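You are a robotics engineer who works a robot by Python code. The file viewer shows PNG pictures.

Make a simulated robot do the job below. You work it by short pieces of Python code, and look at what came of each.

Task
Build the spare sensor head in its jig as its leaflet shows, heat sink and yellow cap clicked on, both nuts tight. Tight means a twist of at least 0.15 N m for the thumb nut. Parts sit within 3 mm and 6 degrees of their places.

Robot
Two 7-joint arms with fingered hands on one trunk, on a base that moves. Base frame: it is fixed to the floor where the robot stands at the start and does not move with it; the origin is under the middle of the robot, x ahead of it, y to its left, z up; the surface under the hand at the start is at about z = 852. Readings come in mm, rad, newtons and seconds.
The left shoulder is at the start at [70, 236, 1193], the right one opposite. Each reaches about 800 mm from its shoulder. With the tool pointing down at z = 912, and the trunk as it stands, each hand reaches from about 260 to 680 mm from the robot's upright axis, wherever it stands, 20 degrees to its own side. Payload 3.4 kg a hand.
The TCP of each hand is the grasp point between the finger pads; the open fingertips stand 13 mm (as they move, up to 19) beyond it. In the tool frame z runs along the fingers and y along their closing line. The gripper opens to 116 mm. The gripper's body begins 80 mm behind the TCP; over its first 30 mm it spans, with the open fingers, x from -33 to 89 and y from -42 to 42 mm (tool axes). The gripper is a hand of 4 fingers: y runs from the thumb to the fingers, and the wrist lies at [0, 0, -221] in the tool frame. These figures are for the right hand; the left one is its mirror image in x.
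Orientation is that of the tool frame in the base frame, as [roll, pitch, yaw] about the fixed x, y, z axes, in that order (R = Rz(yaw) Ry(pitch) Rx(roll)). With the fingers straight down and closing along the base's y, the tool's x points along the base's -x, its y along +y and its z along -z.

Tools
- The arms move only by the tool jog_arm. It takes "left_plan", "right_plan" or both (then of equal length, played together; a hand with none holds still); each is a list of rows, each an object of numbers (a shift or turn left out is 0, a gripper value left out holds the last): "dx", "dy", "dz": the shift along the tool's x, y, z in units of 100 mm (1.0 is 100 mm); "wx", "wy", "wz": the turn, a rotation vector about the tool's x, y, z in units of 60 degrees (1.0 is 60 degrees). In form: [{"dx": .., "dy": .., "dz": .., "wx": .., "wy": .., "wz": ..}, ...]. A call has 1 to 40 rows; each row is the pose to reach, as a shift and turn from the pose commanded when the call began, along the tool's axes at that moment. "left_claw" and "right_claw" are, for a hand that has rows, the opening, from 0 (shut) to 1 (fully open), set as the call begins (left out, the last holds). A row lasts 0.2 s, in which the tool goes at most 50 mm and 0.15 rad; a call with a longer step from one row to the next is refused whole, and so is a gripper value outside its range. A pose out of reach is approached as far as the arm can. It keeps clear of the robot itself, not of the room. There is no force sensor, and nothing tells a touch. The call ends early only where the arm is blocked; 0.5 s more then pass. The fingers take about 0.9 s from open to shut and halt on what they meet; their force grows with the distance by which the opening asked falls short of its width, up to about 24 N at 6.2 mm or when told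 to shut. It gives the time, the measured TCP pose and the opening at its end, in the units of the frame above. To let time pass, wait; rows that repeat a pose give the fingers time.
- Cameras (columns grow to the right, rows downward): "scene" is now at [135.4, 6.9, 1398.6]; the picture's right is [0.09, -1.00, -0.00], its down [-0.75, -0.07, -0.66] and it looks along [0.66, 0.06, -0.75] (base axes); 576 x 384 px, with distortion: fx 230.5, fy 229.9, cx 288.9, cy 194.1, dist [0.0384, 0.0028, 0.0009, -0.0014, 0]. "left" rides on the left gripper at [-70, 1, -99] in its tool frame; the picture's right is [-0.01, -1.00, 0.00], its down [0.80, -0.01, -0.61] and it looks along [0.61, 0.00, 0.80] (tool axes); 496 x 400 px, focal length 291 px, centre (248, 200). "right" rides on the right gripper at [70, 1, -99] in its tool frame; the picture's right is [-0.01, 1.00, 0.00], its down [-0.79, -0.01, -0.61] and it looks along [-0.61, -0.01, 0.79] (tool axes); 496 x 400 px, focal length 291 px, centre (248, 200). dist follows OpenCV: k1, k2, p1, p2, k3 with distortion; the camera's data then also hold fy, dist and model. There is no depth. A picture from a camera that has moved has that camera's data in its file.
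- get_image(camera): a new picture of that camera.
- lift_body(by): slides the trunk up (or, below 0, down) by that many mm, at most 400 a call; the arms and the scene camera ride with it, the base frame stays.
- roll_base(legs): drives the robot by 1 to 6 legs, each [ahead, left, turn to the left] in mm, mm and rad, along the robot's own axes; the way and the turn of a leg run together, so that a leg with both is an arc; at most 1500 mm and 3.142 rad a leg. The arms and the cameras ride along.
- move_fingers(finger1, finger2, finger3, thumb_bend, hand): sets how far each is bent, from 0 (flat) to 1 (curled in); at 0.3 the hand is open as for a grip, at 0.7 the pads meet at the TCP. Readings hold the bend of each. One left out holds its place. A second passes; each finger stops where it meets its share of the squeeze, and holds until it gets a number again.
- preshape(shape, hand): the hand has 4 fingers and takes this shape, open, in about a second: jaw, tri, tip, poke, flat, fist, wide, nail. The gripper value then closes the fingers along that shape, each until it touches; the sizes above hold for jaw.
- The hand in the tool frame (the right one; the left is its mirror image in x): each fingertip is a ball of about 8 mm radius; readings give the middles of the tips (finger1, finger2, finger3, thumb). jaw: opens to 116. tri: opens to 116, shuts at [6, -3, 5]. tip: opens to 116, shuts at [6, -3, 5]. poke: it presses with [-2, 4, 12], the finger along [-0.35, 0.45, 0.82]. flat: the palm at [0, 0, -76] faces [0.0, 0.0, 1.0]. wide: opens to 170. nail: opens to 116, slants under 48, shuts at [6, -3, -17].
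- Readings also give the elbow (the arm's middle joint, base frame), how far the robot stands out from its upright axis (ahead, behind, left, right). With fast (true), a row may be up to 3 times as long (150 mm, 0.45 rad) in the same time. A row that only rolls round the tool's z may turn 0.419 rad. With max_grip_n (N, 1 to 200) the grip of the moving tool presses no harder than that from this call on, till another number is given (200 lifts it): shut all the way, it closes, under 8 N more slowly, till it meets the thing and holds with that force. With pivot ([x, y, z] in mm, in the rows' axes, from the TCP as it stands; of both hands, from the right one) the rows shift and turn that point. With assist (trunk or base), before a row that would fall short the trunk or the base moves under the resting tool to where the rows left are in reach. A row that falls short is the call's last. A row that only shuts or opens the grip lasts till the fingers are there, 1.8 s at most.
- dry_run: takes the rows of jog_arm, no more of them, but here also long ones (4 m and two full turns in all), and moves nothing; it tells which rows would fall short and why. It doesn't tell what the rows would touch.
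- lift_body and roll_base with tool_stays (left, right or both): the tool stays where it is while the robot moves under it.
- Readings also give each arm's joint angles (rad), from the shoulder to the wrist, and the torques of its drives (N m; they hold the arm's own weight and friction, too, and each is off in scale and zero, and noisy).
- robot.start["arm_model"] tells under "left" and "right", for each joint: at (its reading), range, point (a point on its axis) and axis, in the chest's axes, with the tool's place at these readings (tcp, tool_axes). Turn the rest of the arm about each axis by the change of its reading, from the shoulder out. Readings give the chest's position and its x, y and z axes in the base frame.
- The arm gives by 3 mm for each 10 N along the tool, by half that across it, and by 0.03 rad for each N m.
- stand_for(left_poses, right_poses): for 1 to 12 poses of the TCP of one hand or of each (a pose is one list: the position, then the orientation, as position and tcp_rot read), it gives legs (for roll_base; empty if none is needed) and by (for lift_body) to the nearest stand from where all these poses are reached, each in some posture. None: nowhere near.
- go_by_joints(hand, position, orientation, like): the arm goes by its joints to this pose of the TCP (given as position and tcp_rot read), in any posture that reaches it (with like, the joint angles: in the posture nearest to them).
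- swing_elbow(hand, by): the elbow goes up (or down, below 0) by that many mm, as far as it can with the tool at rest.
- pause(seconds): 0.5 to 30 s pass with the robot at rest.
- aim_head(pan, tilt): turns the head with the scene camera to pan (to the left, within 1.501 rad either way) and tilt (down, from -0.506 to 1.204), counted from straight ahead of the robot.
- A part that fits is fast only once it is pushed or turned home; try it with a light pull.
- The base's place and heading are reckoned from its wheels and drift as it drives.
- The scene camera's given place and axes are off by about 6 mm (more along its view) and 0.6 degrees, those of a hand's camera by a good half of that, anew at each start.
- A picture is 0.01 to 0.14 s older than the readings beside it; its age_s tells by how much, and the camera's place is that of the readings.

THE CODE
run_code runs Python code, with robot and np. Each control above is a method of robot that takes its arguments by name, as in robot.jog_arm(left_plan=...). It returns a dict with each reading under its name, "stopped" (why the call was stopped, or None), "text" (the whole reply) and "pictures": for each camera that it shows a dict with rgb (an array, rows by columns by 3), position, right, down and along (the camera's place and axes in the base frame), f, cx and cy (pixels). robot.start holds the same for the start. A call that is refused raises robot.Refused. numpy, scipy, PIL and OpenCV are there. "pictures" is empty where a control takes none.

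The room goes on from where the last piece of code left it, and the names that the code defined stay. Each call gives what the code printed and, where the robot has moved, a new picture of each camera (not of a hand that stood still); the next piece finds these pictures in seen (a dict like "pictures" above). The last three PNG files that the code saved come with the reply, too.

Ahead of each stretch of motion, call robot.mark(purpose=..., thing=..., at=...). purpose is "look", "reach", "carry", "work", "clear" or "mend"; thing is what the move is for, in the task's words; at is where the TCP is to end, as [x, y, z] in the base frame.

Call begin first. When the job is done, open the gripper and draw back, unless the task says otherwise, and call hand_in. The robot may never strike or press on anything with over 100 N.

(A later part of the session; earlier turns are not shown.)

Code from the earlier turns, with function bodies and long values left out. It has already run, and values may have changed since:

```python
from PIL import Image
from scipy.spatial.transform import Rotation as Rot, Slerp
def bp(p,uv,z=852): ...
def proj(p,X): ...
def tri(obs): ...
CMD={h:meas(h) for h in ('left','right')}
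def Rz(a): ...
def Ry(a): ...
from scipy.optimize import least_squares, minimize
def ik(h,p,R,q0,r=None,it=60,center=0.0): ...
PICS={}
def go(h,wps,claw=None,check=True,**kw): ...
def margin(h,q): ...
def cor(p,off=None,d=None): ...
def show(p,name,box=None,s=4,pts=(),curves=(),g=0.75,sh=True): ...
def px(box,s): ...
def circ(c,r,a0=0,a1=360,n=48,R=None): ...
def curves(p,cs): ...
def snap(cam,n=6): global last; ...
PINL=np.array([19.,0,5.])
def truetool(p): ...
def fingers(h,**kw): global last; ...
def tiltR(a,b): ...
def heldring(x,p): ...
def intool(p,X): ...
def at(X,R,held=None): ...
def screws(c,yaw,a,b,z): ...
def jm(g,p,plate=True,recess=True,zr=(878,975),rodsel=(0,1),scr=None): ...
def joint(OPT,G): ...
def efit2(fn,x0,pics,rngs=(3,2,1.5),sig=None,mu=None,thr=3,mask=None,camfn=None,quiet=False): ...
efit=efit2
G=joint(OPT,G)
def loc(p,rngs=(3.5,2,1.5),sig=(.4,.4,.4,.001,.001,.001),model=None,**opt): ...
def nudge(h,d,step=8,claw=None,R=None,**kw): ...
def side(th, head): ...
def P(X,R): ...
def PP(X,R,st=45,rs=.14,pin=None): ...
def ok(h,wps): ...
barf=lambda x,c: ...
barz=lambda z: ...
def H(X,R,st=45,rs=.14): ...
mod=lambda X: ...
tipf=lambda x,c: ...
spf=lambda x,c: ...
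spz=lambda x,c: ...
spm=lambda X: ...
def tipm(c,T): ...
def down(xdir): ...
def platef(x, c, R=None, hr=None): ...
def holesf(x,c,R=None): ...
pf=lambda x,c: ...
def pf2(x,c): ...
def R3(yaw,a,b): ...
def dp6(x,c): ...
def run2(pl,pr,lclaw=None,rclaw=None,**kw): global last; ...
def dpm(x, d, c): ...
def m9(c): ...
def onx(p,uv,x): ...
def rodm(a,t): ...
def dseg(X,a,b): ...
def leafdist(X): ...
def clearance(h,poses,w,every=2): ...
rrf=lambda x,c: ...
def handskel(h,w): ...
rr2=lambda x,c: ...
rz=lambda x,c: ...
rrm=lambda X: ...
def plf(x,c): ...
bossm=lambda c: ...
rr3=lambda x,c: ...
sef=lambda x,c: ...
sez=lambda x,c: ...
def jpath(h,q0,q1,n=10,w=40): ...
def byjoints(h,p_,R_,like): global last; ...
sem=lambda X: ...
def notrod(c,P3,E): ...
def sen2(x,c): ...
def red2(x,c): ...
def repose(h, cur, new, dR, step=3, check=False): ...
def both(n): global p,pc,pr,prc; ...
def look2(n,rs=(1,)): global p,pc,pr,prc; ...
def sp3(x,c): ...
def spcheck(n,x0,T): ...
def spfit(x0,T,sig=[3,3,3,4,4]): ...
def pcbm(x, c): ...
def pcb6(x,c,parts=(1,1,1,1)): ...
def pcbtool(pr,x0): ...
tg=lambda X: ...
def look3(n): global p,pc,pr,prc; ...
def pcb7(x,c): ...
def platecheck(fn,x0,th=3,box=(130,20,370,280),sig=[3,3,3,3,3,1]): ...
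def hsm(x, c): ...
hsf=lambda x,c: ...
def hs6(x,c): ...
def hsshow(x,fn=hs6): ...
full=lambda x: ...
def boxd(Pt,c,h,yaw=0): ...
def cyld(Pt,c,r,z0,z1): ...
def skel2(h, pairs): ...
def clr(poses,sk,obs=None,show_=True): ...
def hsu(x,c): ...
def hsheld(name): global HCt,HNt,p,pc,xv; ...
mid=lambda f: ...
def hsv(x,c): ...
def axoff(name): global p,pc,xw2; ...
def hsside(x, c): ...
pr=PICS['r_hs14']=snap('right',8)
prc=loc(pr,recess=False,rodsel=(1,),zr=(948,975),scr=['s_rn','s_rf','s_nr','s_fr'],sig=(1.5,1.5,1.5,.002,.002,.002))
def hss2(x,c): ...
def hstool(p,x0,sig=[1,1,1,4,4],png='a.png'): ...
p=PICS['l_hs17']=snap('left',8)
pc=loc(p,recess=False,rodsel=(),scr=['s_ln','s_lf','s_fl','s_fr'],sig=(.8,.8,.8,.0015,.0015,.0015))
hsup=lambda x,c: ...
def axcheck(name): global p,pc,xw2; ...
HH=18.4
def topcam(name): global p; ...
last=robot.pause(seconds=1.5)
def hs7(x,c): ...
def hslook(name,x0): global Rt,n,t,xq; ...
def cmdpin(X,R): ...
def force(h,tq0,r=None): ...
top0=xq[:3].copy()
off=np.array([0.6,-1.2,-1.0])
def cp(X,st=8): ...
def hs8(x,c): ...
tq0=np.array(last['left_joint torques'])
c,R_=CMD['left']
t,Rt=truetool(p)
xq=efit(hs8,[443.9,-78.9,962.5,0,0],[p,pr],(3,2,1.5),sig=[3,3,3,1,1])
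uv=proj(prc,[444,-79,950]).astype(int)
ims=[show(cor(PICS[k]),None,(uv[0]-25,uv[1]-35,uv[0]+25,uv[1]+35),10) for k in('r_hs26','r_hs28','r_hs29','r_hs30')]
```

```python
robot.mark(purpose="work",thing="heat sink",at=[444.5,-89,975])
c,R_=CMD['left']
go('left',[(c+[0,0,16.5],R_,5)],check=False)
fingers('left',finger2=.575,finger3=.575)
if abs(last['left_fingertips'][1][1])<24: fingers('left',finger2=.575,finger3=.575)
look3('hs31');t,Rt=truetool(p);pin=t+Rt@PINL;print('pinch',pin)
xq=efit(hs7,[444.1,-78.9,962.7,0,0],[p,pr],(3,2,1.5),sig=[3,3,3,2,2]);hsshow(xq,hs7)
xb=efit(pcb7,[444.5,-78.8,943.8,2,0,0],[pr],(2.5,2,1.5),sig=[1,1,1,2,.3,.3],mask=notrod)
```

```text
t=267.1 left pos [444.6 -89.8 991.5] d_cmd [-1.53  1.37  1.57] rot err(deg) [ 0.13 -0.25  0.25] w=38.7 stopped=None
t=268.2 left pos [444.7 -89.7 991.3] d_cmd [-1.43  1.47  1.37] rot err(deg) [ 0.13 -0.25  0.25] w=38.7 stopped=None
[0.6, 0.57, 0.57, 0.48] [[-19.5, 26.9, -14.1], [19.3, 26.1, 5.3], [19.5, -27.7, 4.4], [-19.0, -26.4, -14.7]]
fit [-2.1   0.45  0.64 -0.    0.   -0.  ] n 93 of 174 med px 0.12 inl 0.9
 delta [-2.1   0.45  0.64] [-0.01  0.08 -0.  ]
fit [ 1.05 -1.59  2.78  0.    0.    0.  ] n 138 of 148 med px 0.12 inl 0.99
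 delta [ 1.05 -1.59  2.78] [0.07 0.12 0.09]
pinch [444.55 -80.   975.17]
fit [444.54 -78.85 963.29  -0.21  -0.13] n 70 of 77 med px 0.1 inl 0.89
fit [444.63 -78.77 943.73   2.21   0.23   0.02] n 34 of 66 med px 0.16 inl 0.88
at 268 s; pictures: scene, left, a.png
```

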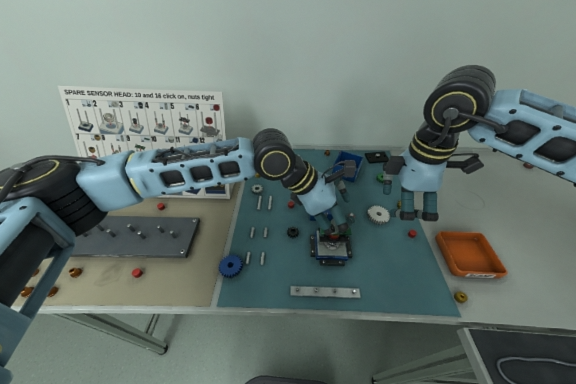

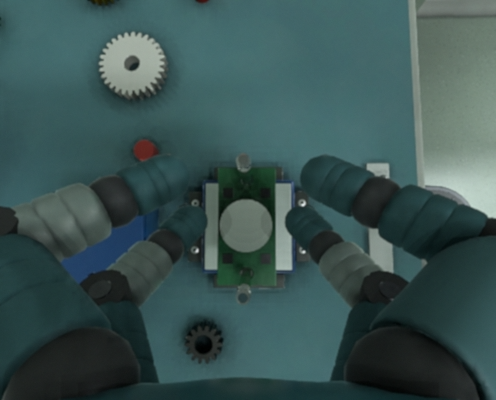

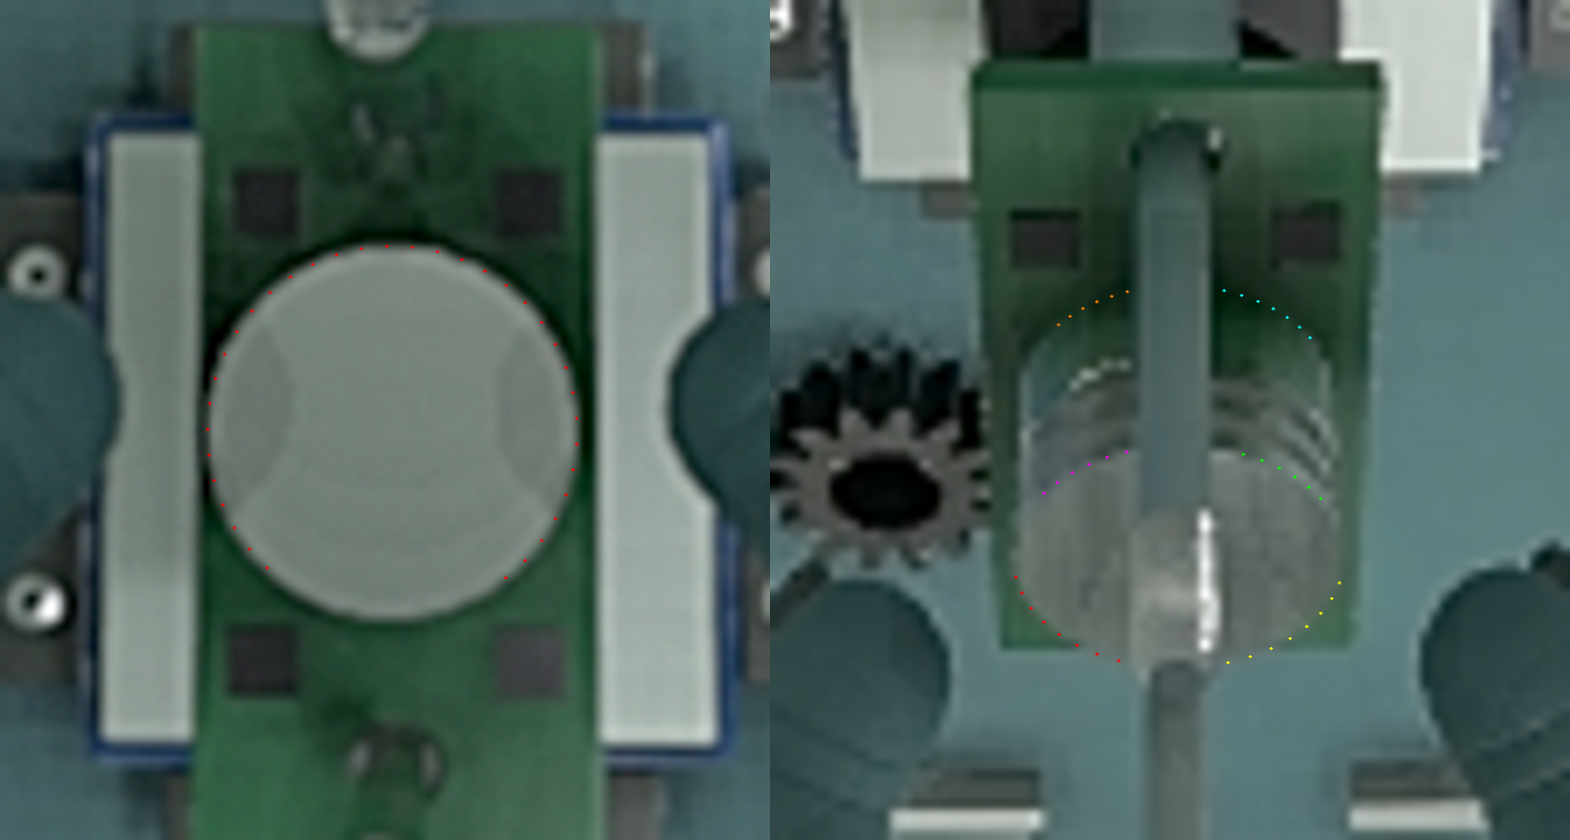

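```python
nudge('left',[xq[0]-pin[0],xq[1]-pin[1]+.2,957.2-pin[2]],step=9)
fingers('left',finger2=.645,finger3=.645)
look3('hs32');x0_=efit(hs7,xq,[p,pr],(3,2,1.5),sig=[3,3,3,2,2]);xb0=efit(pcb7,xb,[pr],(2.5,2,1.5),sig=[.3,.3,3,2,.3,.3],mask=notrod)
nudge('left',[0,0,4.5],step=2)
look3('hs33');x1_=efit(hs7,xq+[0,0,3.5,0,0],[p,pr],(4,2,1.5),sig=[3,3,3,2,2])
uv=proj(prc,[444,-85,945]).astype(int)
ims=[show(cor(PICS[k]),None,(uv[0]-35,uv[1]-45,uv[0]+35,uv[1]+45),10) for k in('r_hs32','r_hs33')]
Image.fromarray(np.hstack(ims)).save('a.png')
```

```text
t=269.3 left pos [445.  -89.1 972.9] d_cmd [-1.12  0.72  0.94] rot err(deg) [ 0.13 -0.25  0.25] w=38.7 stopped=None
t=270.3 left pos [444.9 -89.  973.3] d_cmd [-1.22  0.82  1.34] rot err(deg) [ 0.13 -0.25  0.25] w=38.7 stopped=None
[0.6, 0.62, 0.62, 0.48] [[-19.5, 26.9, -14.1], [18.9, 18.9, 6.5], [18.4, -19.2, 5.9], [-19.0, -26.4, -14.7]]
fit [-0.94 -0.15  0.15 -0.   -0.   -0.  ] n 54 of 174 med px 0.18 inl 0.91
 delta [-0.94 -0.15  0.15] [-0.02 -0.01 -0.01]
fit [ 0.16 -1.72  2.96  0.   -0.    0.  ] n 135 of 148 med px 0.15 inl 0.92
 delta [ 0.16 -1.72  2.96] [ 0.07 -0.02  0.04]
fit [444.33 -79.14 963.5   -0.37   0.03] n 76 of 77 med px 0.14 inl 0.95
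fit [444.41 -78.76 943.91   2.13   0.45  -0.01] n 33 of 66 med px 0.32 inl 0.76
t=271.1 left pos [444.  -89.3 976.7] d_cmd [-2.12  0.52  0.24] rot err(deg) [ 0.13 -0.25  0.25] w=38.7 stopped=None
fit [-0.23  0.14 -0.27  0.    0.   -0.  ] n 44 of 174 med px 0.13 inl 0.95
 delta [-0.23  0.14 -0.27] [ 0.01  0.01 -0.03]
fit [ 1.01 -1.56  2.79  0.    0.    0.  ] n 134 of 148 med px 0.13 inl 0.99
 delta [ 1.01 -1.56  2.79] [0.06 0.11 0.08]
fit [444.76 -80.05 965.58   2.3   -0.65] n 68 of 77 med px 0.16 inl 0.9
at 271 s; pictures: scene, left, a.png
```

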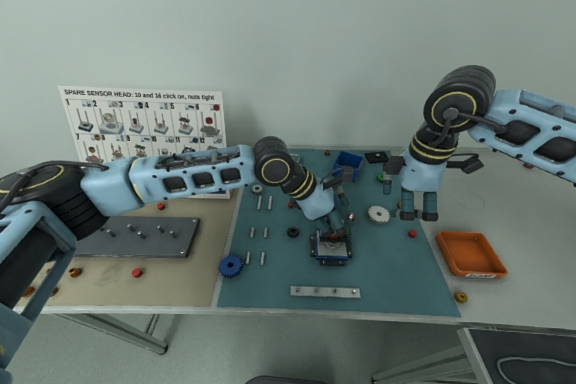

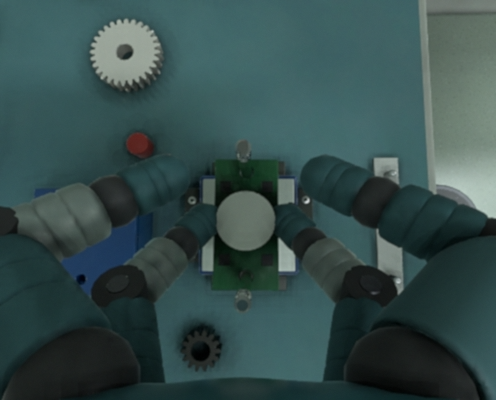

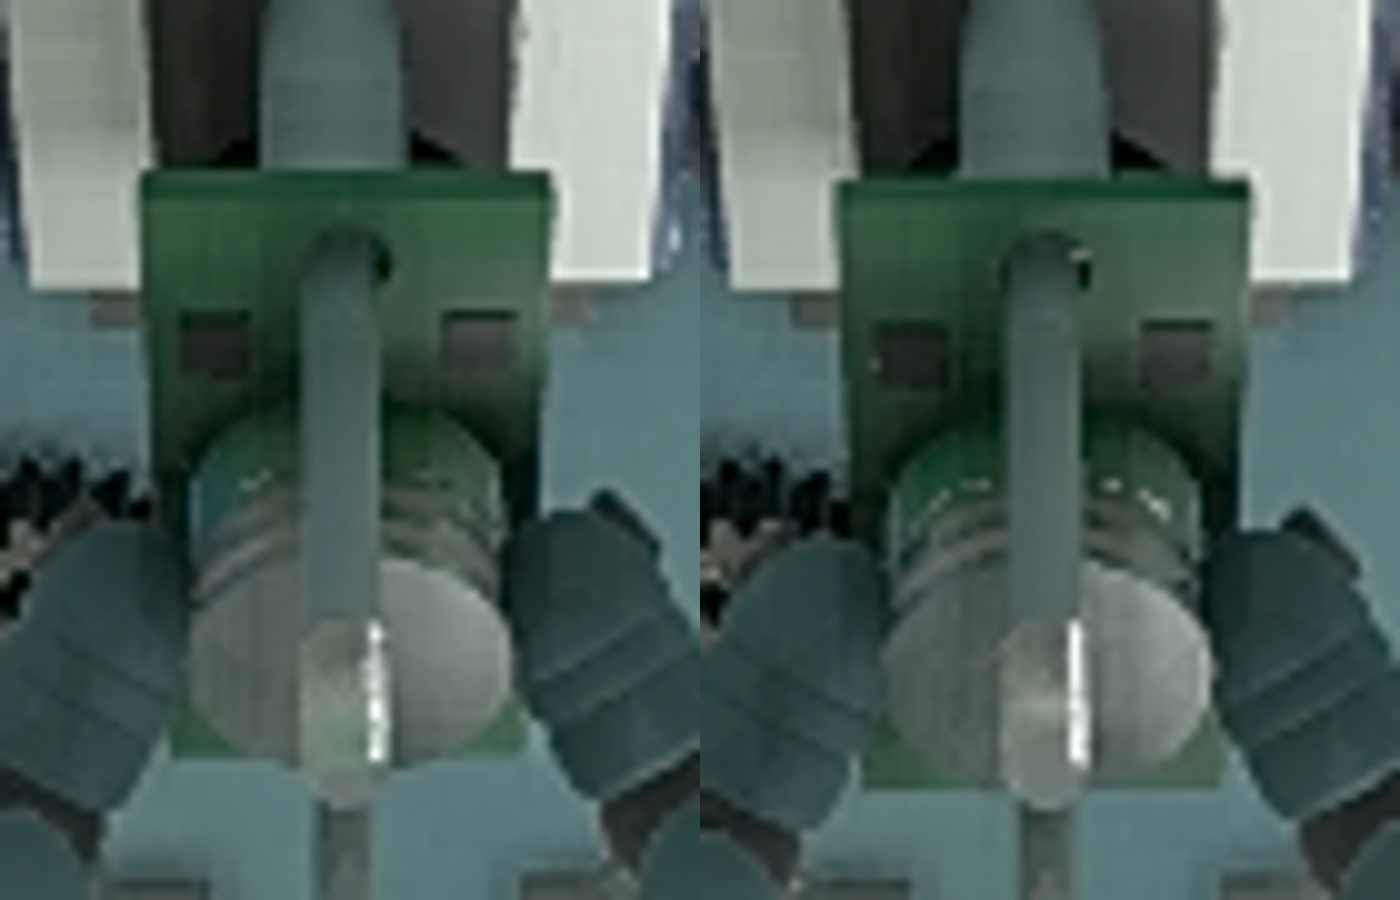

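```python
nudge('left',[0,0,-5],step=2.5)
robot.mark(purpose="clear",thing="heat sink",at=[450,70,1020])
fingers('left',finger2=.55,finger3=.55)
c,R_=CMD['left'];Rs=side(60,G[2]-90)
go('left',[(c+[0,8,14],R_,14),PP([445,-20,995],side(50,G[2]-90),35),PP([455,60,1000],Rs,40)])
look3('hs34')
xq=efit(lambda x,c:hs7(x,c) if c['key']=='R' else [(circ(x[:3],13.62,200,255,8),1),(circ(x[:3],13.62,290,340,8),1),(circ(x[:3],13.62,10,60,8),1),(circ(x[:3],13.62,120,170,8),1)],[444.5,-78.8,963.3,0,0],[p,pr],(3,2,1.5),sig=[3,3,3,2,2])
xb=efit(pcb7,[444.5,-78.8,943.8,2,0,0],[pr,p],(2.5,2,1.5),sig=[1,1,1,2,2,2],mask=notrod)
uv=proj(pc,[444,-78,935]).astype(int);show(pc,'a.png',(uv[0]-60,uv[1]-65,uv[0]+60,uv[1]+65),8,curves=curves(pc,pcb7(xb,pc)))
```

```text
t=271.8 left pos [445.3 -87.2 973.1] d_cmd [-0.82  2.62  1.64] rot err(deg) [ 0.13 -0.25  0.25] w=38.7 stopped=None
t=272.7 left pos [445.3 -89.3 972.7] d_cmd [-0.82  0.52  1.24] rot err(deg) [ 0.13 -0.25  0.25] w=38.7 stopped=None
[0.6, 0.55, 0.55, 0.48] [[-19.5, 26.9, -14.1], [19.6, 30.3, 5.3], [18.6, -29.4, 5.5], [-19.0, -26.4, -14.7]]
t=274.7 left pos [ 452.2   56.7 1021. ] d_cmd [-3.01  1.87  2.05] rot err(deg) [-0.09 -0.31 -0.07] w=38.7 stopped=None
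fit [-1.63 -0.41 -0.5   0.   -0.   -0.  ] n 156 of 174 med px 0.15 inl 0.94
 delta [-1.63 -0.41 -0.5 ] [ 0.03 -0.   -0.03]
fit [ 0.35 -0.01  2.31  0.    0.    0.  ] n 135 of 148 med px 0.17 inl 0.96
 delta [ 0.35 -0.01  2.31] [0.05 0.03 0.12]
fit [444.84 -78.69 963.2   -0.45   0.01] n 62 of 73 med px 0.1 inl 0.92
fit [445.03 -79.63 943.85   1.81  -1.46  -0.51] n 47 of 116 med px 0.14 inl 0.89
at 275 s; pictures: scene, left, a.png
```

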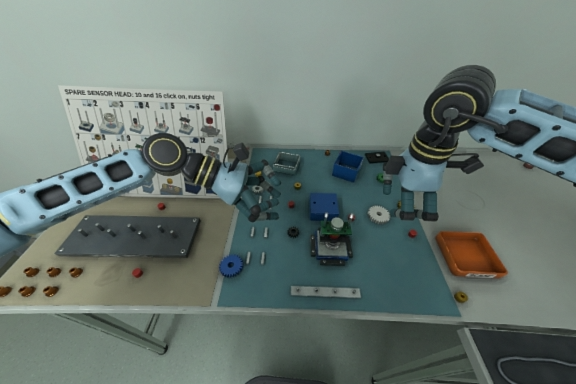

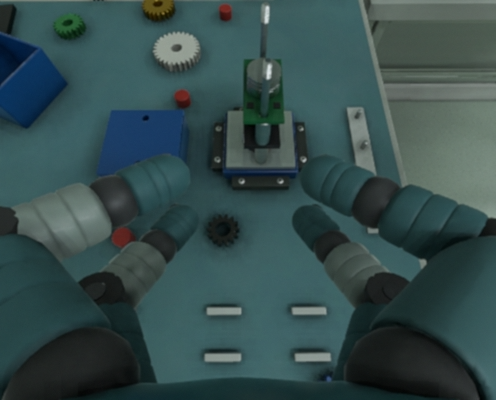

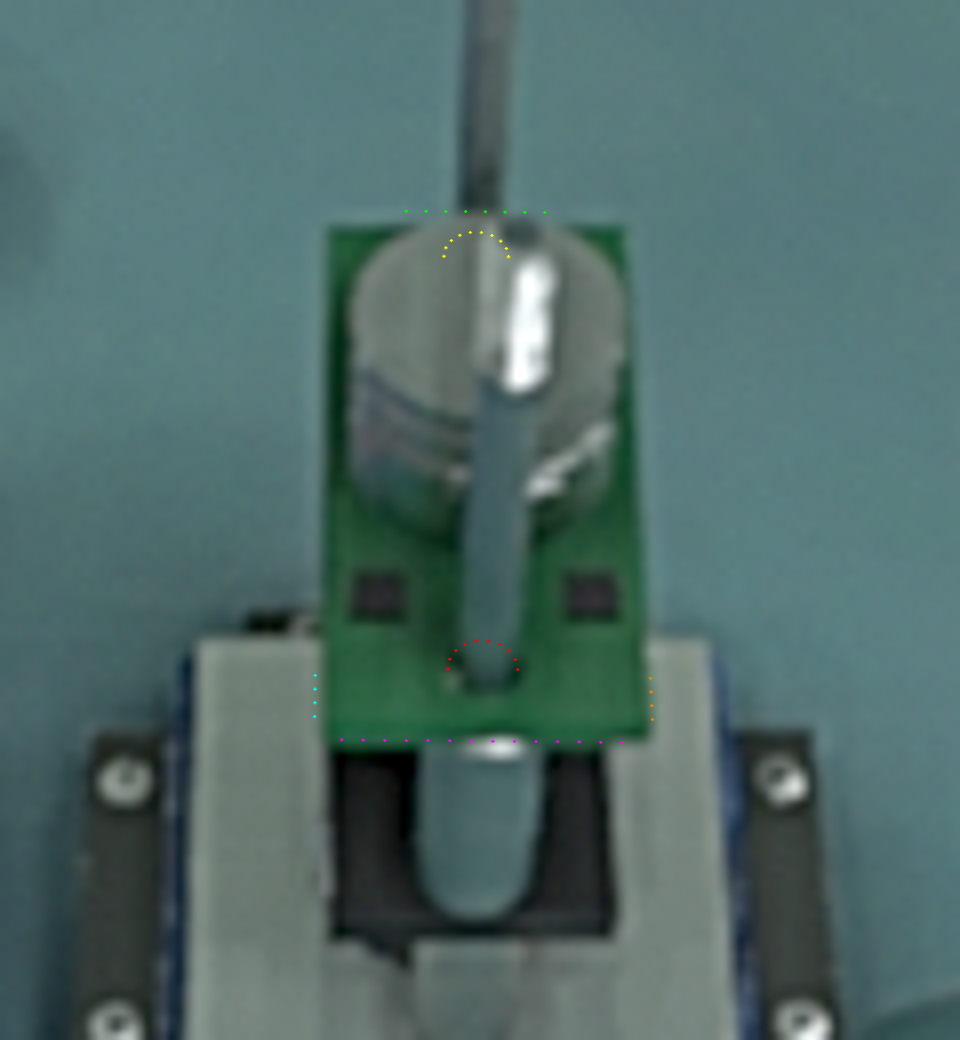

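```python
s=PICS['s8']=snap('scene',12);s['key']='S';scc=cor(s)
show(scc,'a.png',(245,135,405,225),10)
ims=[]
for k in ['l_hs34','l_hs10','l_sq9','l_rr1']:
    ims.append(show(cor(PICS[k]),None,None,2)[:500,:992])
Image.fromarray(np.vstack([np.hstack(ims[:2]),np.hstack(ims[2:])])).save('b.png')
X=np.array([745,-130,885.]);lst=[]
for k,q in PICS.items():
    if 'cam' not in q or q['cam']=='scene': continue
    c=cor(q);d=(X-c['position'])@c['along']
    if d<30: continue
    uv=proj(c,X)
    if 10<uv[0]<486 and 10<uv[1]<390: lst.append((k,round(d),uv.round().tolist()))
print(lst)
```

```text
[('r0', 550, [280.0, 277.0]), ('R0', 549, [280.0, 277.0]), ('r0b', 550, [280.0, 277.0]), ('r_bar5', 550, [280.0, 276.0]), ('r_bar8', 550, [280.0, 277.0]), ('r_sp4', 550, [280.0, 277.0]), ('r_sp9', 550, [280.0, 277.0]), ('l_hs9', 470, [138.0, 269.0])]
at 275 s; pictures: a.png, b.png
```

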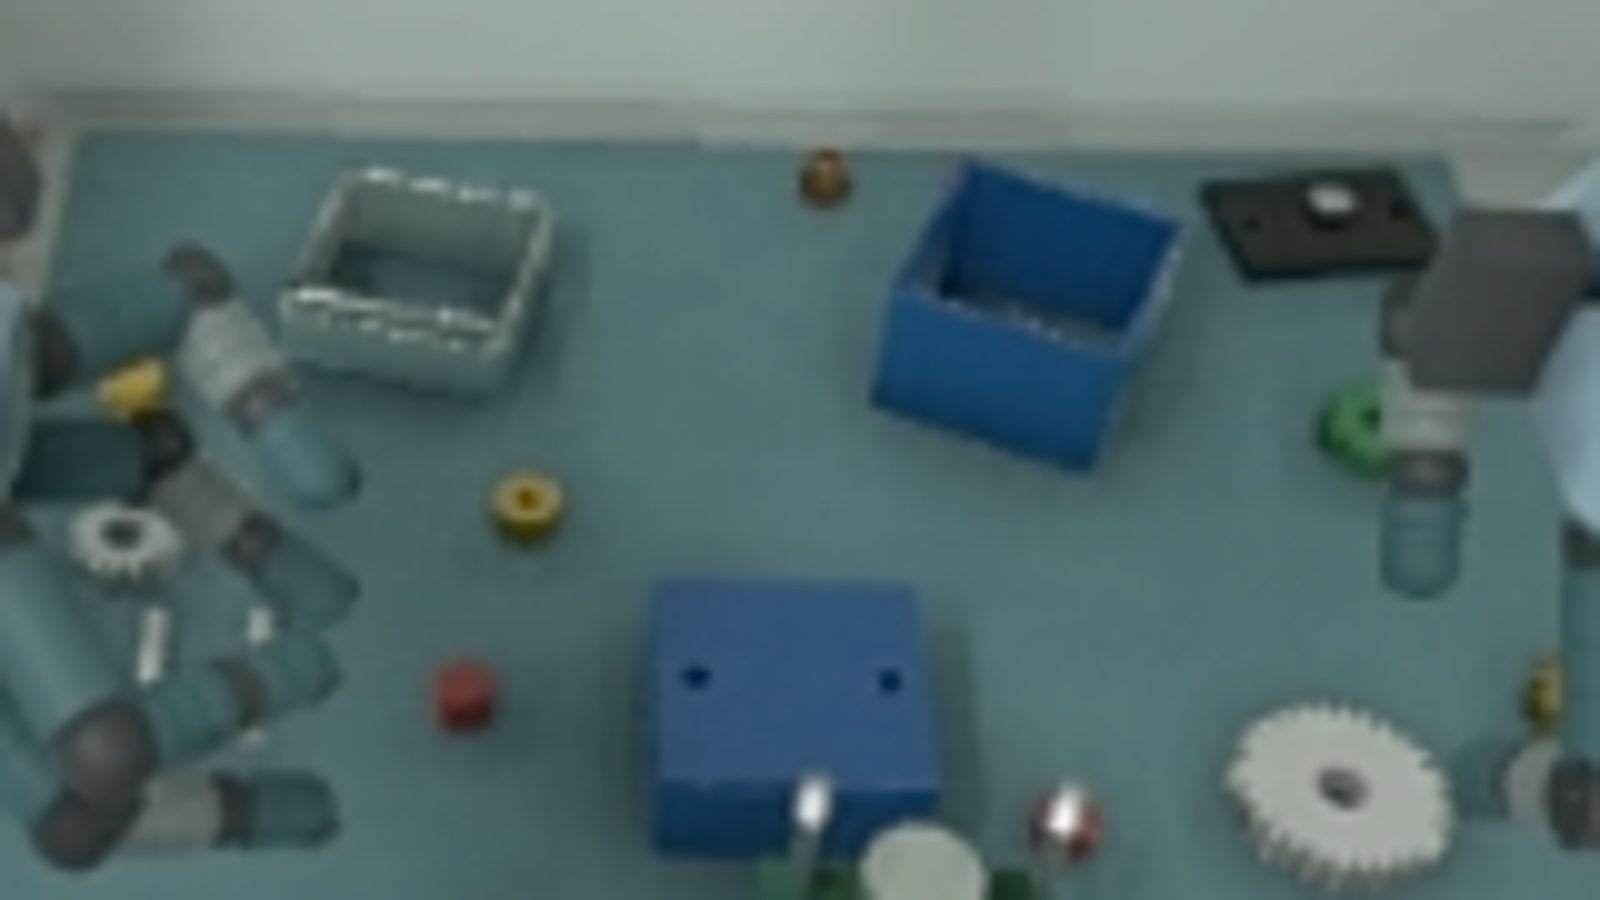

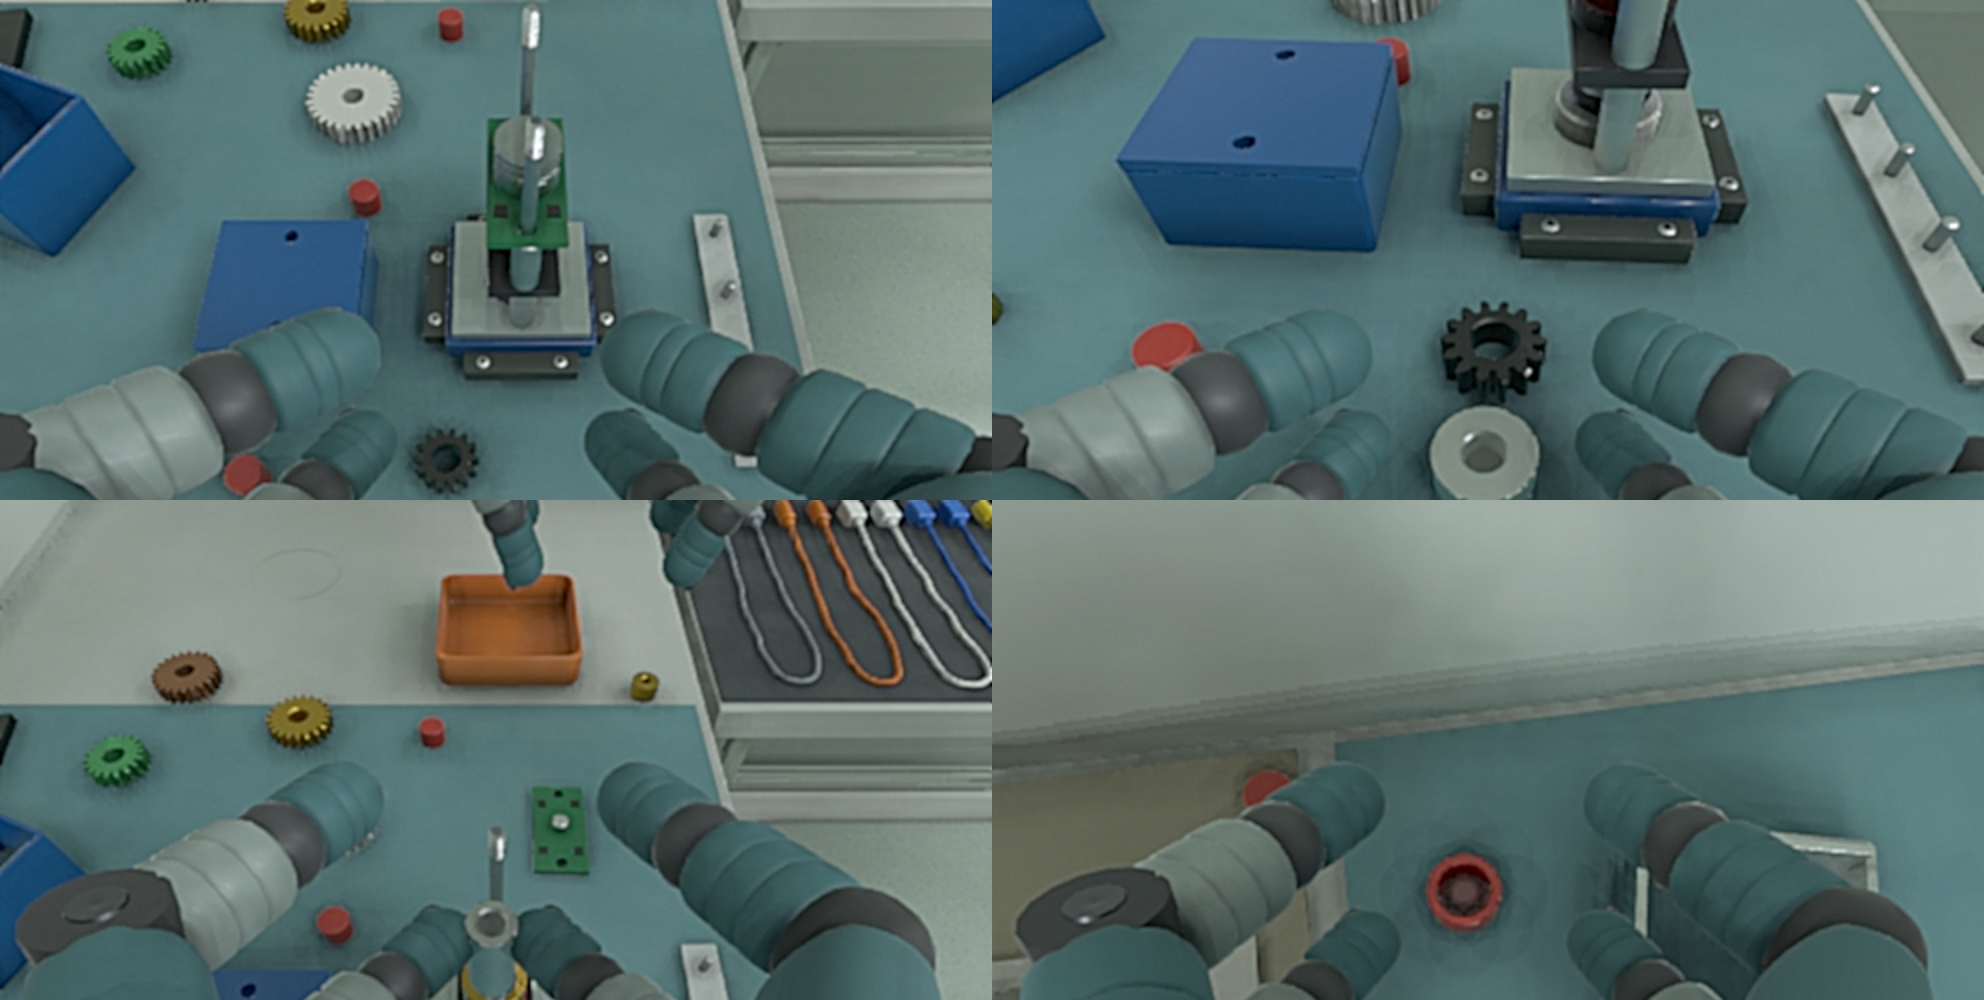

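```python
f_=px((245,135),10);l34=cor(PICS['l_hs34']);f2=px((0,0),2)
def corner(x,sx,sy,top,w=None): return np.array([x[0],x[1],852.6+(x[4] if top else 0)])+Rz(x[2])@[sx*x[3]/2,sy*(x[3] if w is None else w)/2,0]
obs=[(scc,f_(968,160),1,1,1),(scc,f_(1185,225),1,-1,1),(scc,f_(1128,358),-1,-1,1),(scc,f_(893,290),-1,1,1),(scc,f_(872,402),-1,1,0),(scc,f_(1092,470),-1,-1,0),(l34,f2(81,98),-1,-1,1),(l34,f2(134,167),-1,-1,0),(l34,f2(51,255),-1,1,0)]
rs=least_squares(lambda x:np.concatenate([proj(c,corner(x,a,b,t_))-uv for c,uv,a,b,t_ in obs]),[745,-130,-20,77,55]);XH=rs.x;print('housing',XH,np.abs(rs.fun).max())
obs=[(scc,f_(345,168),1,1,1),(scc,f_(553,200),1,-1,1),(scc,f_(503,352),-1,-1,1),(scc,f_(277,305),-1,1,1),(scc,f_(495,398),-1,-1,0)]
rs=least_squares(lambda x:np.concatenate([proj(c,corner(x,a,b,t_))-uv for c,uv,a,b,t_ in obs]),[758,62,-10,77,25]);XF=rs.x;print('frame',XF,np.abs(rs.fun).max())
l10=cor(PICS['l_hs10'])
obs=[(scc,f_(655,578),1,1,1),(scc,f_(917,585),1,-1,1),(scc,f_(940,785),-1,-1,1),(scc,f_(648,778),-1,1,1),(scc,f_(652,850),-1,1,0),(l10,f2(1196-992,39),1,-1,1),(l10,f2(1392-992,43),-1,-1,1),(l10,f2(1362-992,167),-1,1,1),(l10,f2(1116-992,159),1,1,1),(l10,f2(1166-992,243),1,1,0),(l10,f2(1376-992,251),-1,1,0)]
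rs=least_squares(lambda x:np.concatenate([proj(c,corner(x,a,b,t_))-uv for c,uv,a,b,t_ in obs]),[564,-61,2,77,33]);XL=rs.x;print('lid',XL,np.abs(rs.fun).max())
K=np.array([bp(scc,f_(*k),856.5) for k in((1197,183),(1395,167),(1442,255),(1248,275))]);print('plate',K,K.mean(0));print('holes',bp(scc,f_(1252,222),856.5),bp(scc,f_(1397,210),856.5),'stud',bp(scc,f_(1332,198),863.5))
print('bushing',bp(scc,f_(826,178),860),'green gear',bp(scc,f_(1365,425),862))
r=robot.stand_for(right_poses=[[*PP([745,-130,895],down(-90))[0].tolist(),*Rot.from_matrix(down(-90)).as_euler('xyz').tolist()]]);print(r['text'])
```

```text
housing [ 739.64 -146.01  -22.67   75.01   49.71] 0.5965902832756456
frame [755.42  61.64 -11.16  78.17  23.13] 0.43870543817467933
lid [564.07 -61.52   2.03  76.93  34.29] 1.4611342015185187
plate [[ 838.82 -219.92  856.5 ]
 [ 853.17 -293.84  856.5 ]
 [ 803.19 -300.54  856.5 ]
 [ 787.53 -230.56  856.5 ]] [ 820.68 -261.22  856.5 ]
holes [ 817.37 -236.52  856.5 ] [ 827.76 -289.68  856.5 ] stud [ 824.2  -264.02  863.5 ]
bushing [827.94 -83.13 860.  ] green gear [ 707.15 -254.48  862.  ]
legs: [[225.0, 75.0, 0.0]]
by: 0.0
at 275 s; pictures: scene
```

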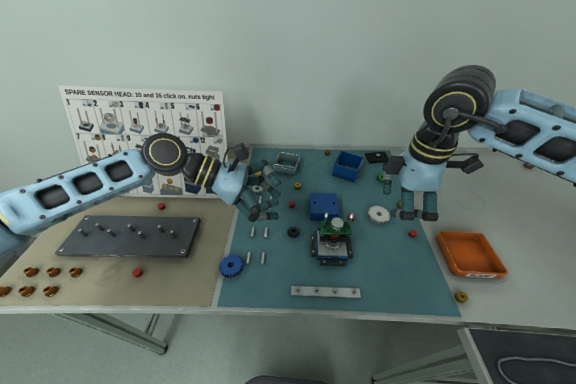

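```python
for k in ['r_pcb0','r_se8','r_pcb9','r_pcb1','r_se1']: print(k,cor(PICS[k])['position'])
ims=[show(cor(PICS[k]),None,(330,0,496,230),4,g=.45) for k in('r_pcb0','r_se8','r_pcb9')]
Image.fromarray(np.hstack(ims)).save('a.png')
show(scc,'b.png',None,3,g=.6)
for u in(280,330,370,385): print([bp(scc,(u,v),852.5).round() for v in(144,146,148,150,152)])
```

```text
r_pcb0 [ 412.35 -295.09 1134.88]
r_se8 [ 446.95 -158.27 1132.37]
r_pcb9 [ 448.63 -146.52 1098.15]
r_pcb1 [ 407.99 -285.68  995.15]
r_se1 [ 447.21 -381.15 1065.43]
[array([876.,  96., 852.]), array([863.,  95., 852.]), array([851.,  94., 852.]), array([839.,  93., 852.]), array([827.,  92., 852.])]
[array([890., -97., 852.]), array([877., -97., 852.]), array([865., -96., 852.]), array([852., -96., 852.]), array([840., -95., 852.])]
[array([ 900., -251.,  852.]), array([ 887., -249.,  852.]), array([ 875., -247.,  852.]), array([ 862., -246.,  852.]), array([ 850., -244.,  852.])]
[array([ 904., -309.,  852.]), array([ 891., -306.,  852.]), array([ 878., -304.,  852.]), array([ 866., -301.,  852.]), array([ 854., -299.,  852.])]
at 275 s; pictures: a.png, b.png
```

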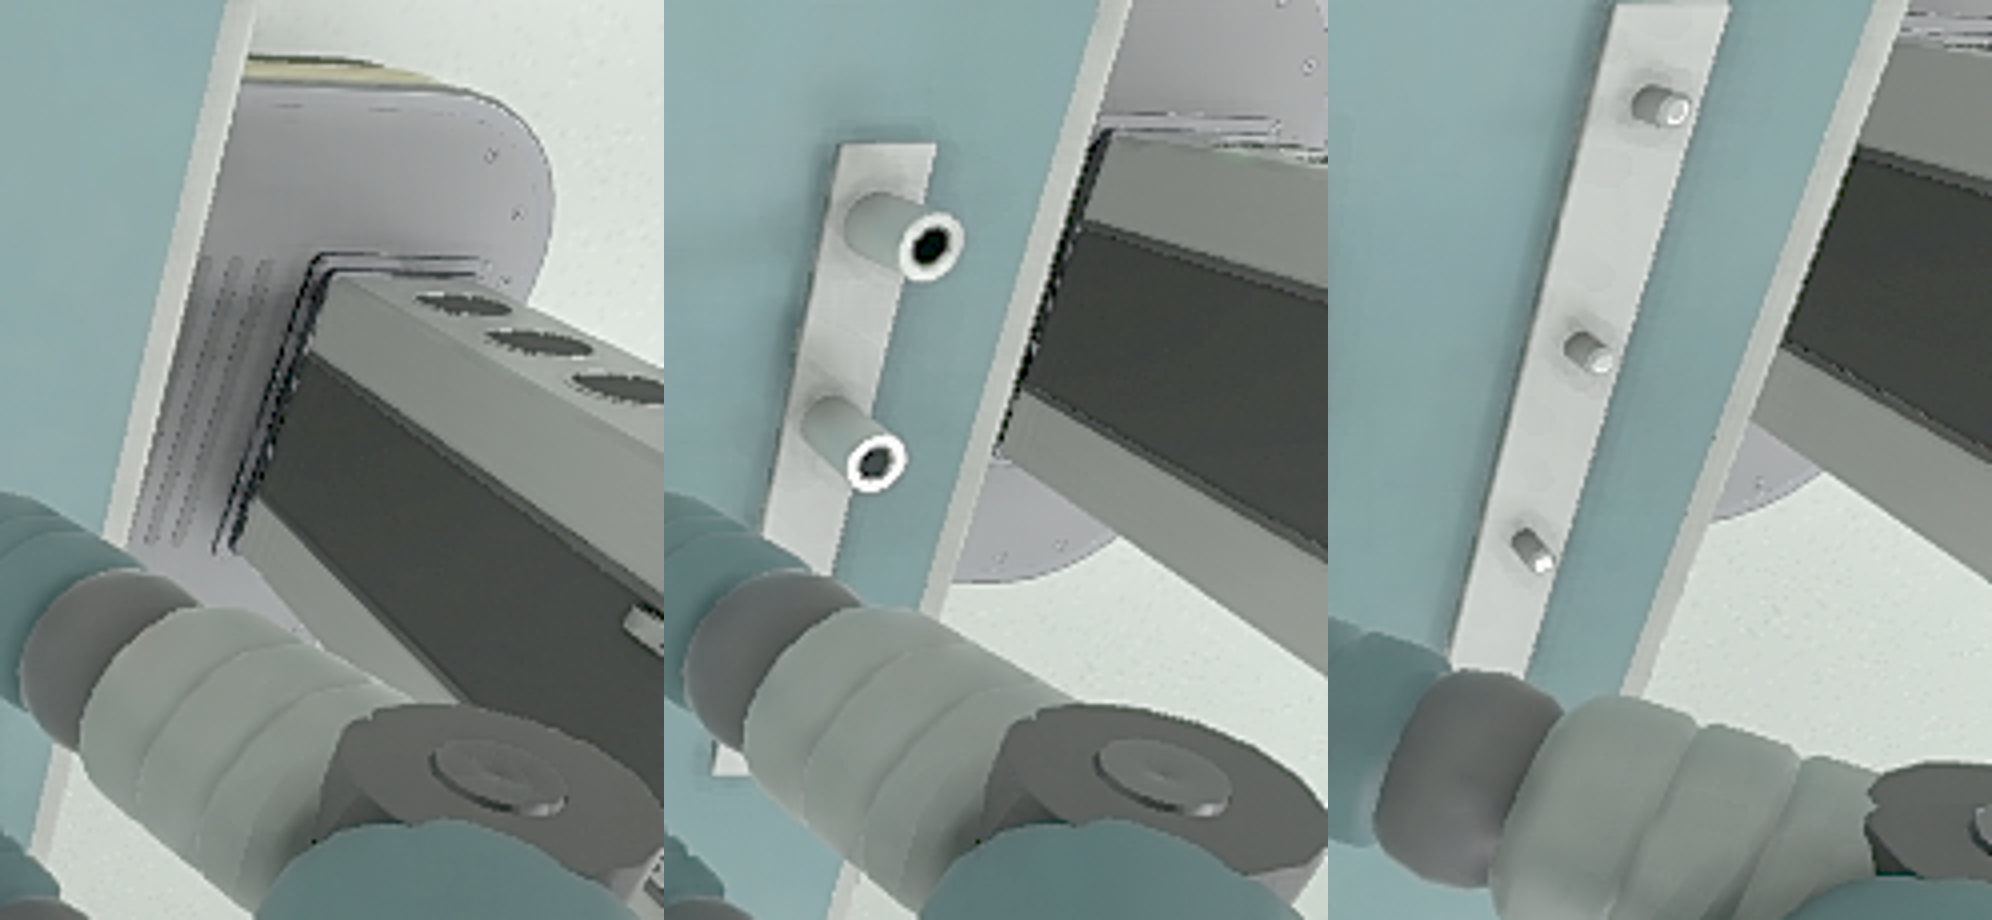

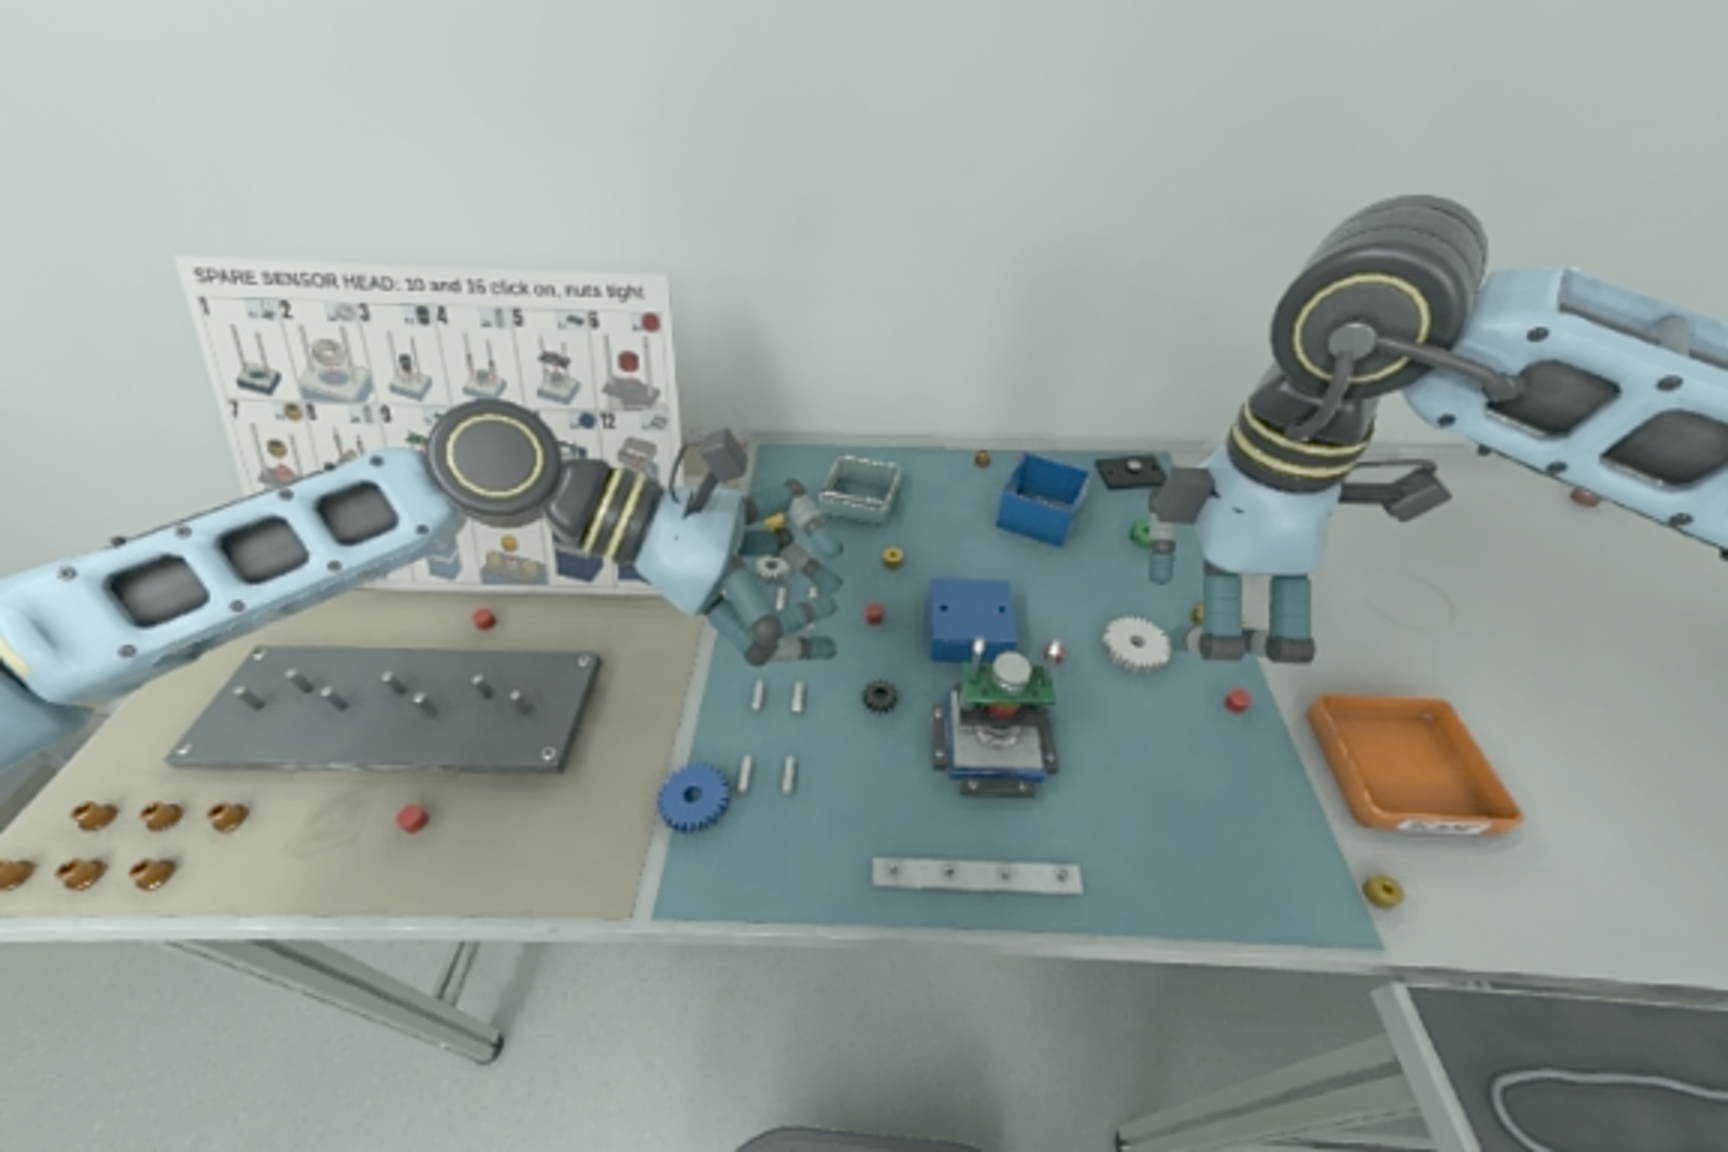

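```python
print('column corner',tri([(cor(PICS['r_pcb0']),(413.2,68.2)),(cor(PICS['r_se8']),(441,34.5))]))
print('side table leg',bp(scc,(1120/3,1140/3),0),'base front',bp(scc,(280,377),250),bp(scc,(280,377),330))
q=cor(PICS['l_pcb1']);show(q,'a.png',(190,0,370,130),7)
print(PICS['r_pcb1']['tcp'],[proj(q,PICS['r_pcb1']['tcp']+PICS['r_pcb1']['R']@[-19,y,-42]) for y in(-70,-60,-50,50,60,70)])
def rr(dx,dy=0,dz=0):
    r=dict(last);r['chest position']=np.array(last['chest position'])+[dx,dy,dz];return r
def fwd(h,th,head,cam='top'):
    # tool leaning forward along heading; camera on top (far side) or under
    s_=1 if (h=='right')==(cam=='top') else -1
    return Rz(head)@Ry(-th)@down(0 if s_>0 else 180)
qR=np.array(last['right_joint angles']);qL=np.array(last['left_joint angles'])
def best(h,p_,R_,r,q0):
    q,ep,ea=ik(h,p_,R_,q0,r,it=80,center=.05);return (q.round(2).tolist(),round(ep+300*ea,1),round(margin(h,q),2))
for dx in(0,100,150,200,220):
    r=rr(dx);print('dx',dx)
    for th in(0,20,35):
        Ra=fwd('right',th,-22.7);Rb=fwd('right',th,2.4)
        print(' th',th,'housing',best('right',np.array([739.6,-146,890]),Ra,r,qR),'jig',best('right',np.array([445,-78,910]),Rb,r,qR),best('right',np.array([445,-78,1045]),Rb,r,qR)[1:])
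    print(' plate',best('right',np.array([822,-263,846]),down(11-90),r,qR),'jig side cam',best('right',np.array([445,-78,975]),down(2.4-90),r,qR))
```

```text
column corner (array([ -66.23, -104.04,  249.63]), [array([0.3, 0.1]), array([-0.3, -0.1])])
side table leg [ 251.39 -376.43    0.  ] base front [211.49  46.86 250.  ] [206.42  44.07 330.  ]
[ 407.4 -215.6  896.2] [array([219.18,  49.11]), array([228.38,  49.15]), array([237.59,  49.19]), array([329.77,  49.59]), array([339.  ,  49.63]), array([348.24,  49.67])]
dx 0
 th 0 housing ([1.43, -0.11, -1.44, 0.05, -1.76, 1.4, -1.0], np.float64(109.2), np.float64(0.02)) jig ([1.52, 0.54, -1.69, 1.76, -1.65, 1.43, -0.38], np.float64(0.0), np.float64(0.57)) (np.float64(0.0), np.float64(0.49))
 th 20 housing ([1.39, -0.15, -1.51, 0.09, -1.91, 1.12, -0.87], np.float64(45.5), np.float64(0.05)) jig ([1.51, 0.63, -1.75, 2.07, -2.07, 1.36, -0.09], np.float64(0.0), np.float64(0.45)) (np.float64(0.0), np.float64(0.43))
 th 35 housing ([1.37, -0.12, -1.71, 0.24, -2.01, 0.94, -0.6], np.float64(3.5), np.float64(0.2)) jig ([1.64, 0.6, -1.99, 2.22, -2.4, 1.31, 0.22], np.float64(0.0), np.float64(0.29)) (np.float64(0.0), np.float64(0.23))
 plate ([1.36, 0.18, -1.43, 0.29, -1.78, 1.36, -0.07], np.float64(194.5), np.float64(0.26)) jig side cam ([1.72, 0.54, -1.72, 1.79, -1.47, 1.47, 1.19], np.float64(0.0), np.float64(0.54))
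dx 100
 th 0 housing ([1.42, -0.05, -1.48, 0.2, -1.7, 1.44, -0.92], np.float64(3.0), np.float64(0.16)) jig ([1.52, 0.64, -1.73, 2.16, -1.71, 1.44, -0.08], np.float64(0.0), np.float64(0.35)) (np.float64(0.0), np.float64(0.36))
 th 20 housing ([1.45, 0.34, -1.68, 1.1, -1.94, 1.25, -0.33], np.float64(0.0), np.float64(0.75)) jig ([1.58, 0.64, -1.87, 2.4, -2.14, 1.44, 0.23], np.float64(0.0), np.float64(0.11)) (np.float64(0.0), np.float64(0.1))
 th 35 housing ([1.52, 0.39, -1.88, 1.34, -2.19, 1.17, 0.02], np.float64(0.0), np.float64(0.67)) jig ([1.73, 0.48, -2.13, 2.49, -2.44, 1.48, 0.58], np.float64(11.2), np.float64(0.02)) (np.float64(60.3), np.float64(0.02))
 plate ([1.34, 0.19, -1.42, 0.29, -1.76, 1.36, -0.09], np.float64(91.8), np.float64(0.26)) jig side cam ([1.74, 0.65, -1.72, 2.19, -1.48, 1.46, 1.48], np.float64(0.0), np.float64(0.33))
dx 150
 th 0 housing ([1.44, 0.36, -1.61, 1.0, -1.63, 1.43, -0.52], np.float64(0.0), np.float64(0.58)) jig ([1.53, 0.65, -1.76, 2.33, -1.75, 1.44, 0.08], np.float64(0.0), np.float64(0.18)) (np.float64(0.0), np.float64(0.2))
 th 20 housing ([1.47, 0.49, -1.71, 1.42, -1.99, 1.3, -0.15], np.float64(0.0), np.float64(0.71)) jig ([1.63, 0.57, -1.95, 2.49, -2.16, 1.47, 0.44], np.float64(30.9), np.float64(0.02)) (np.float64(38.6), np.float64(0.02))
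 th 35 housing ([1.55, 0.49, -1.92, 1.6, -2.25, 1.25, 0.17], np.float64(0.0), np.float64(0.61)) jig ([1.81, 0.31, -2.19, 2.49, -2.4, 1.55, 0.83], np.float64(87.0), np.float64(0.02)) (np.float64(142.3), np.float64(0.02))
 plate ([1.33, 0.2, -1.42, 0.3, -1.75, 1.37, -0.09], np.float64(39.3), np.float64(0.26)) jig side cam ([1.76, 0.66, -1.71, 2.36, -1.49, 1.45, 1.64], np.float64(0.0), np.float64(0.16))
dx 200
 th 0 housing ([1.44, 0.53, -1.63, 1.36, -1.65, 1.42, -0.34], np.float64(0.0), np.float64(0.58)) jig ([1.54, 0.62, -1.8, 2.48, -1.79, 1.44, 0.26], np.float64(0.0), np.float64(0.03)) (np.float64(0.0), np.float64(0.05))
 th 20 housing ([1.48, 0.6, -1.74, 1.68, -2.03, 1.35, 0.0], np.float64(0.0), np.float64(0.66)) jig ([1.7, 0.44, -2.02, 2.49, -2.15, 1.5, 0.68], np.float64(111.4), np.float64(0.02)) (np.float64(114.3), np.float64(0.02))
 th 35 housing ([1.58, 0.56, -1.95, 1.83, -2.29, 1.33, 0.3], np.float64(0.0), np.float64(0.57)) jig ([1.93, 0.02, -2.2, 2.49, -2.27, 1.54, 1.17], np.float64(140.9), np.float64(0.02)) (np.float64(199.3), np.float64(0.02))
 plate ([1.33, 0.37, -1.52, 0.62, -1.67, 1.37, 0.06], np.float64(0.0), np.float64(0.59)) jig side cam ([1.77, 0.63, -1.71, 2.49, -1.48, 1.43, 1.82], np.float64(9.0), np.float64(0.02))
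dx 220
 th 0 housing ([1.44, 0.59, -1.64, 1.48, -1.66, 1.42, -0.27], np.float64(0.0), np.float64(0.58)) jig ([1.54, 0.6, -1.82, 2.49, -1.8, 1.44, 0.34], np.float64(24.9), np.float64(0.02)) (np.float64(14.6), np.float64(0.02))
 th 20 housing ([1.48, 0.64, -1.75, 1.78, -2.05, 1.36, 0.06], np.float64(0.0), np.float64(0.64)) jig ([1.73, 0.37, -2.04, 2.49, -2.14, 1.51, 0.78], np.float64(139.1), np.float64(0.02)) (np.float64(139.1), np.float64(0.02))
 th 35 housing ([1.59, 0.59, -1.97, 1.91, -2.31, 1.36, 0.35], np.float64(0.0), np.float64(0.55)) jig ([1.95, -0.09, -2.17, 2.49, -2.21, 1.56, 1.28], np.float64(151.5), np.float64(0.02)) (np.float64(211.3), np.float64(0.02))
 plate ([1.33, 0.51, -1.54, 0.87, -1.68, 1.37, 0.18], np.float64(0.0), np.float64(0.64)) jig side cam ([1.78, 0.61, -1.7, 2.49, -1.48, 1.42, 1.89], np.float64(44.6), np.float64(0.02))
at 275 s; pictures: a.png
```

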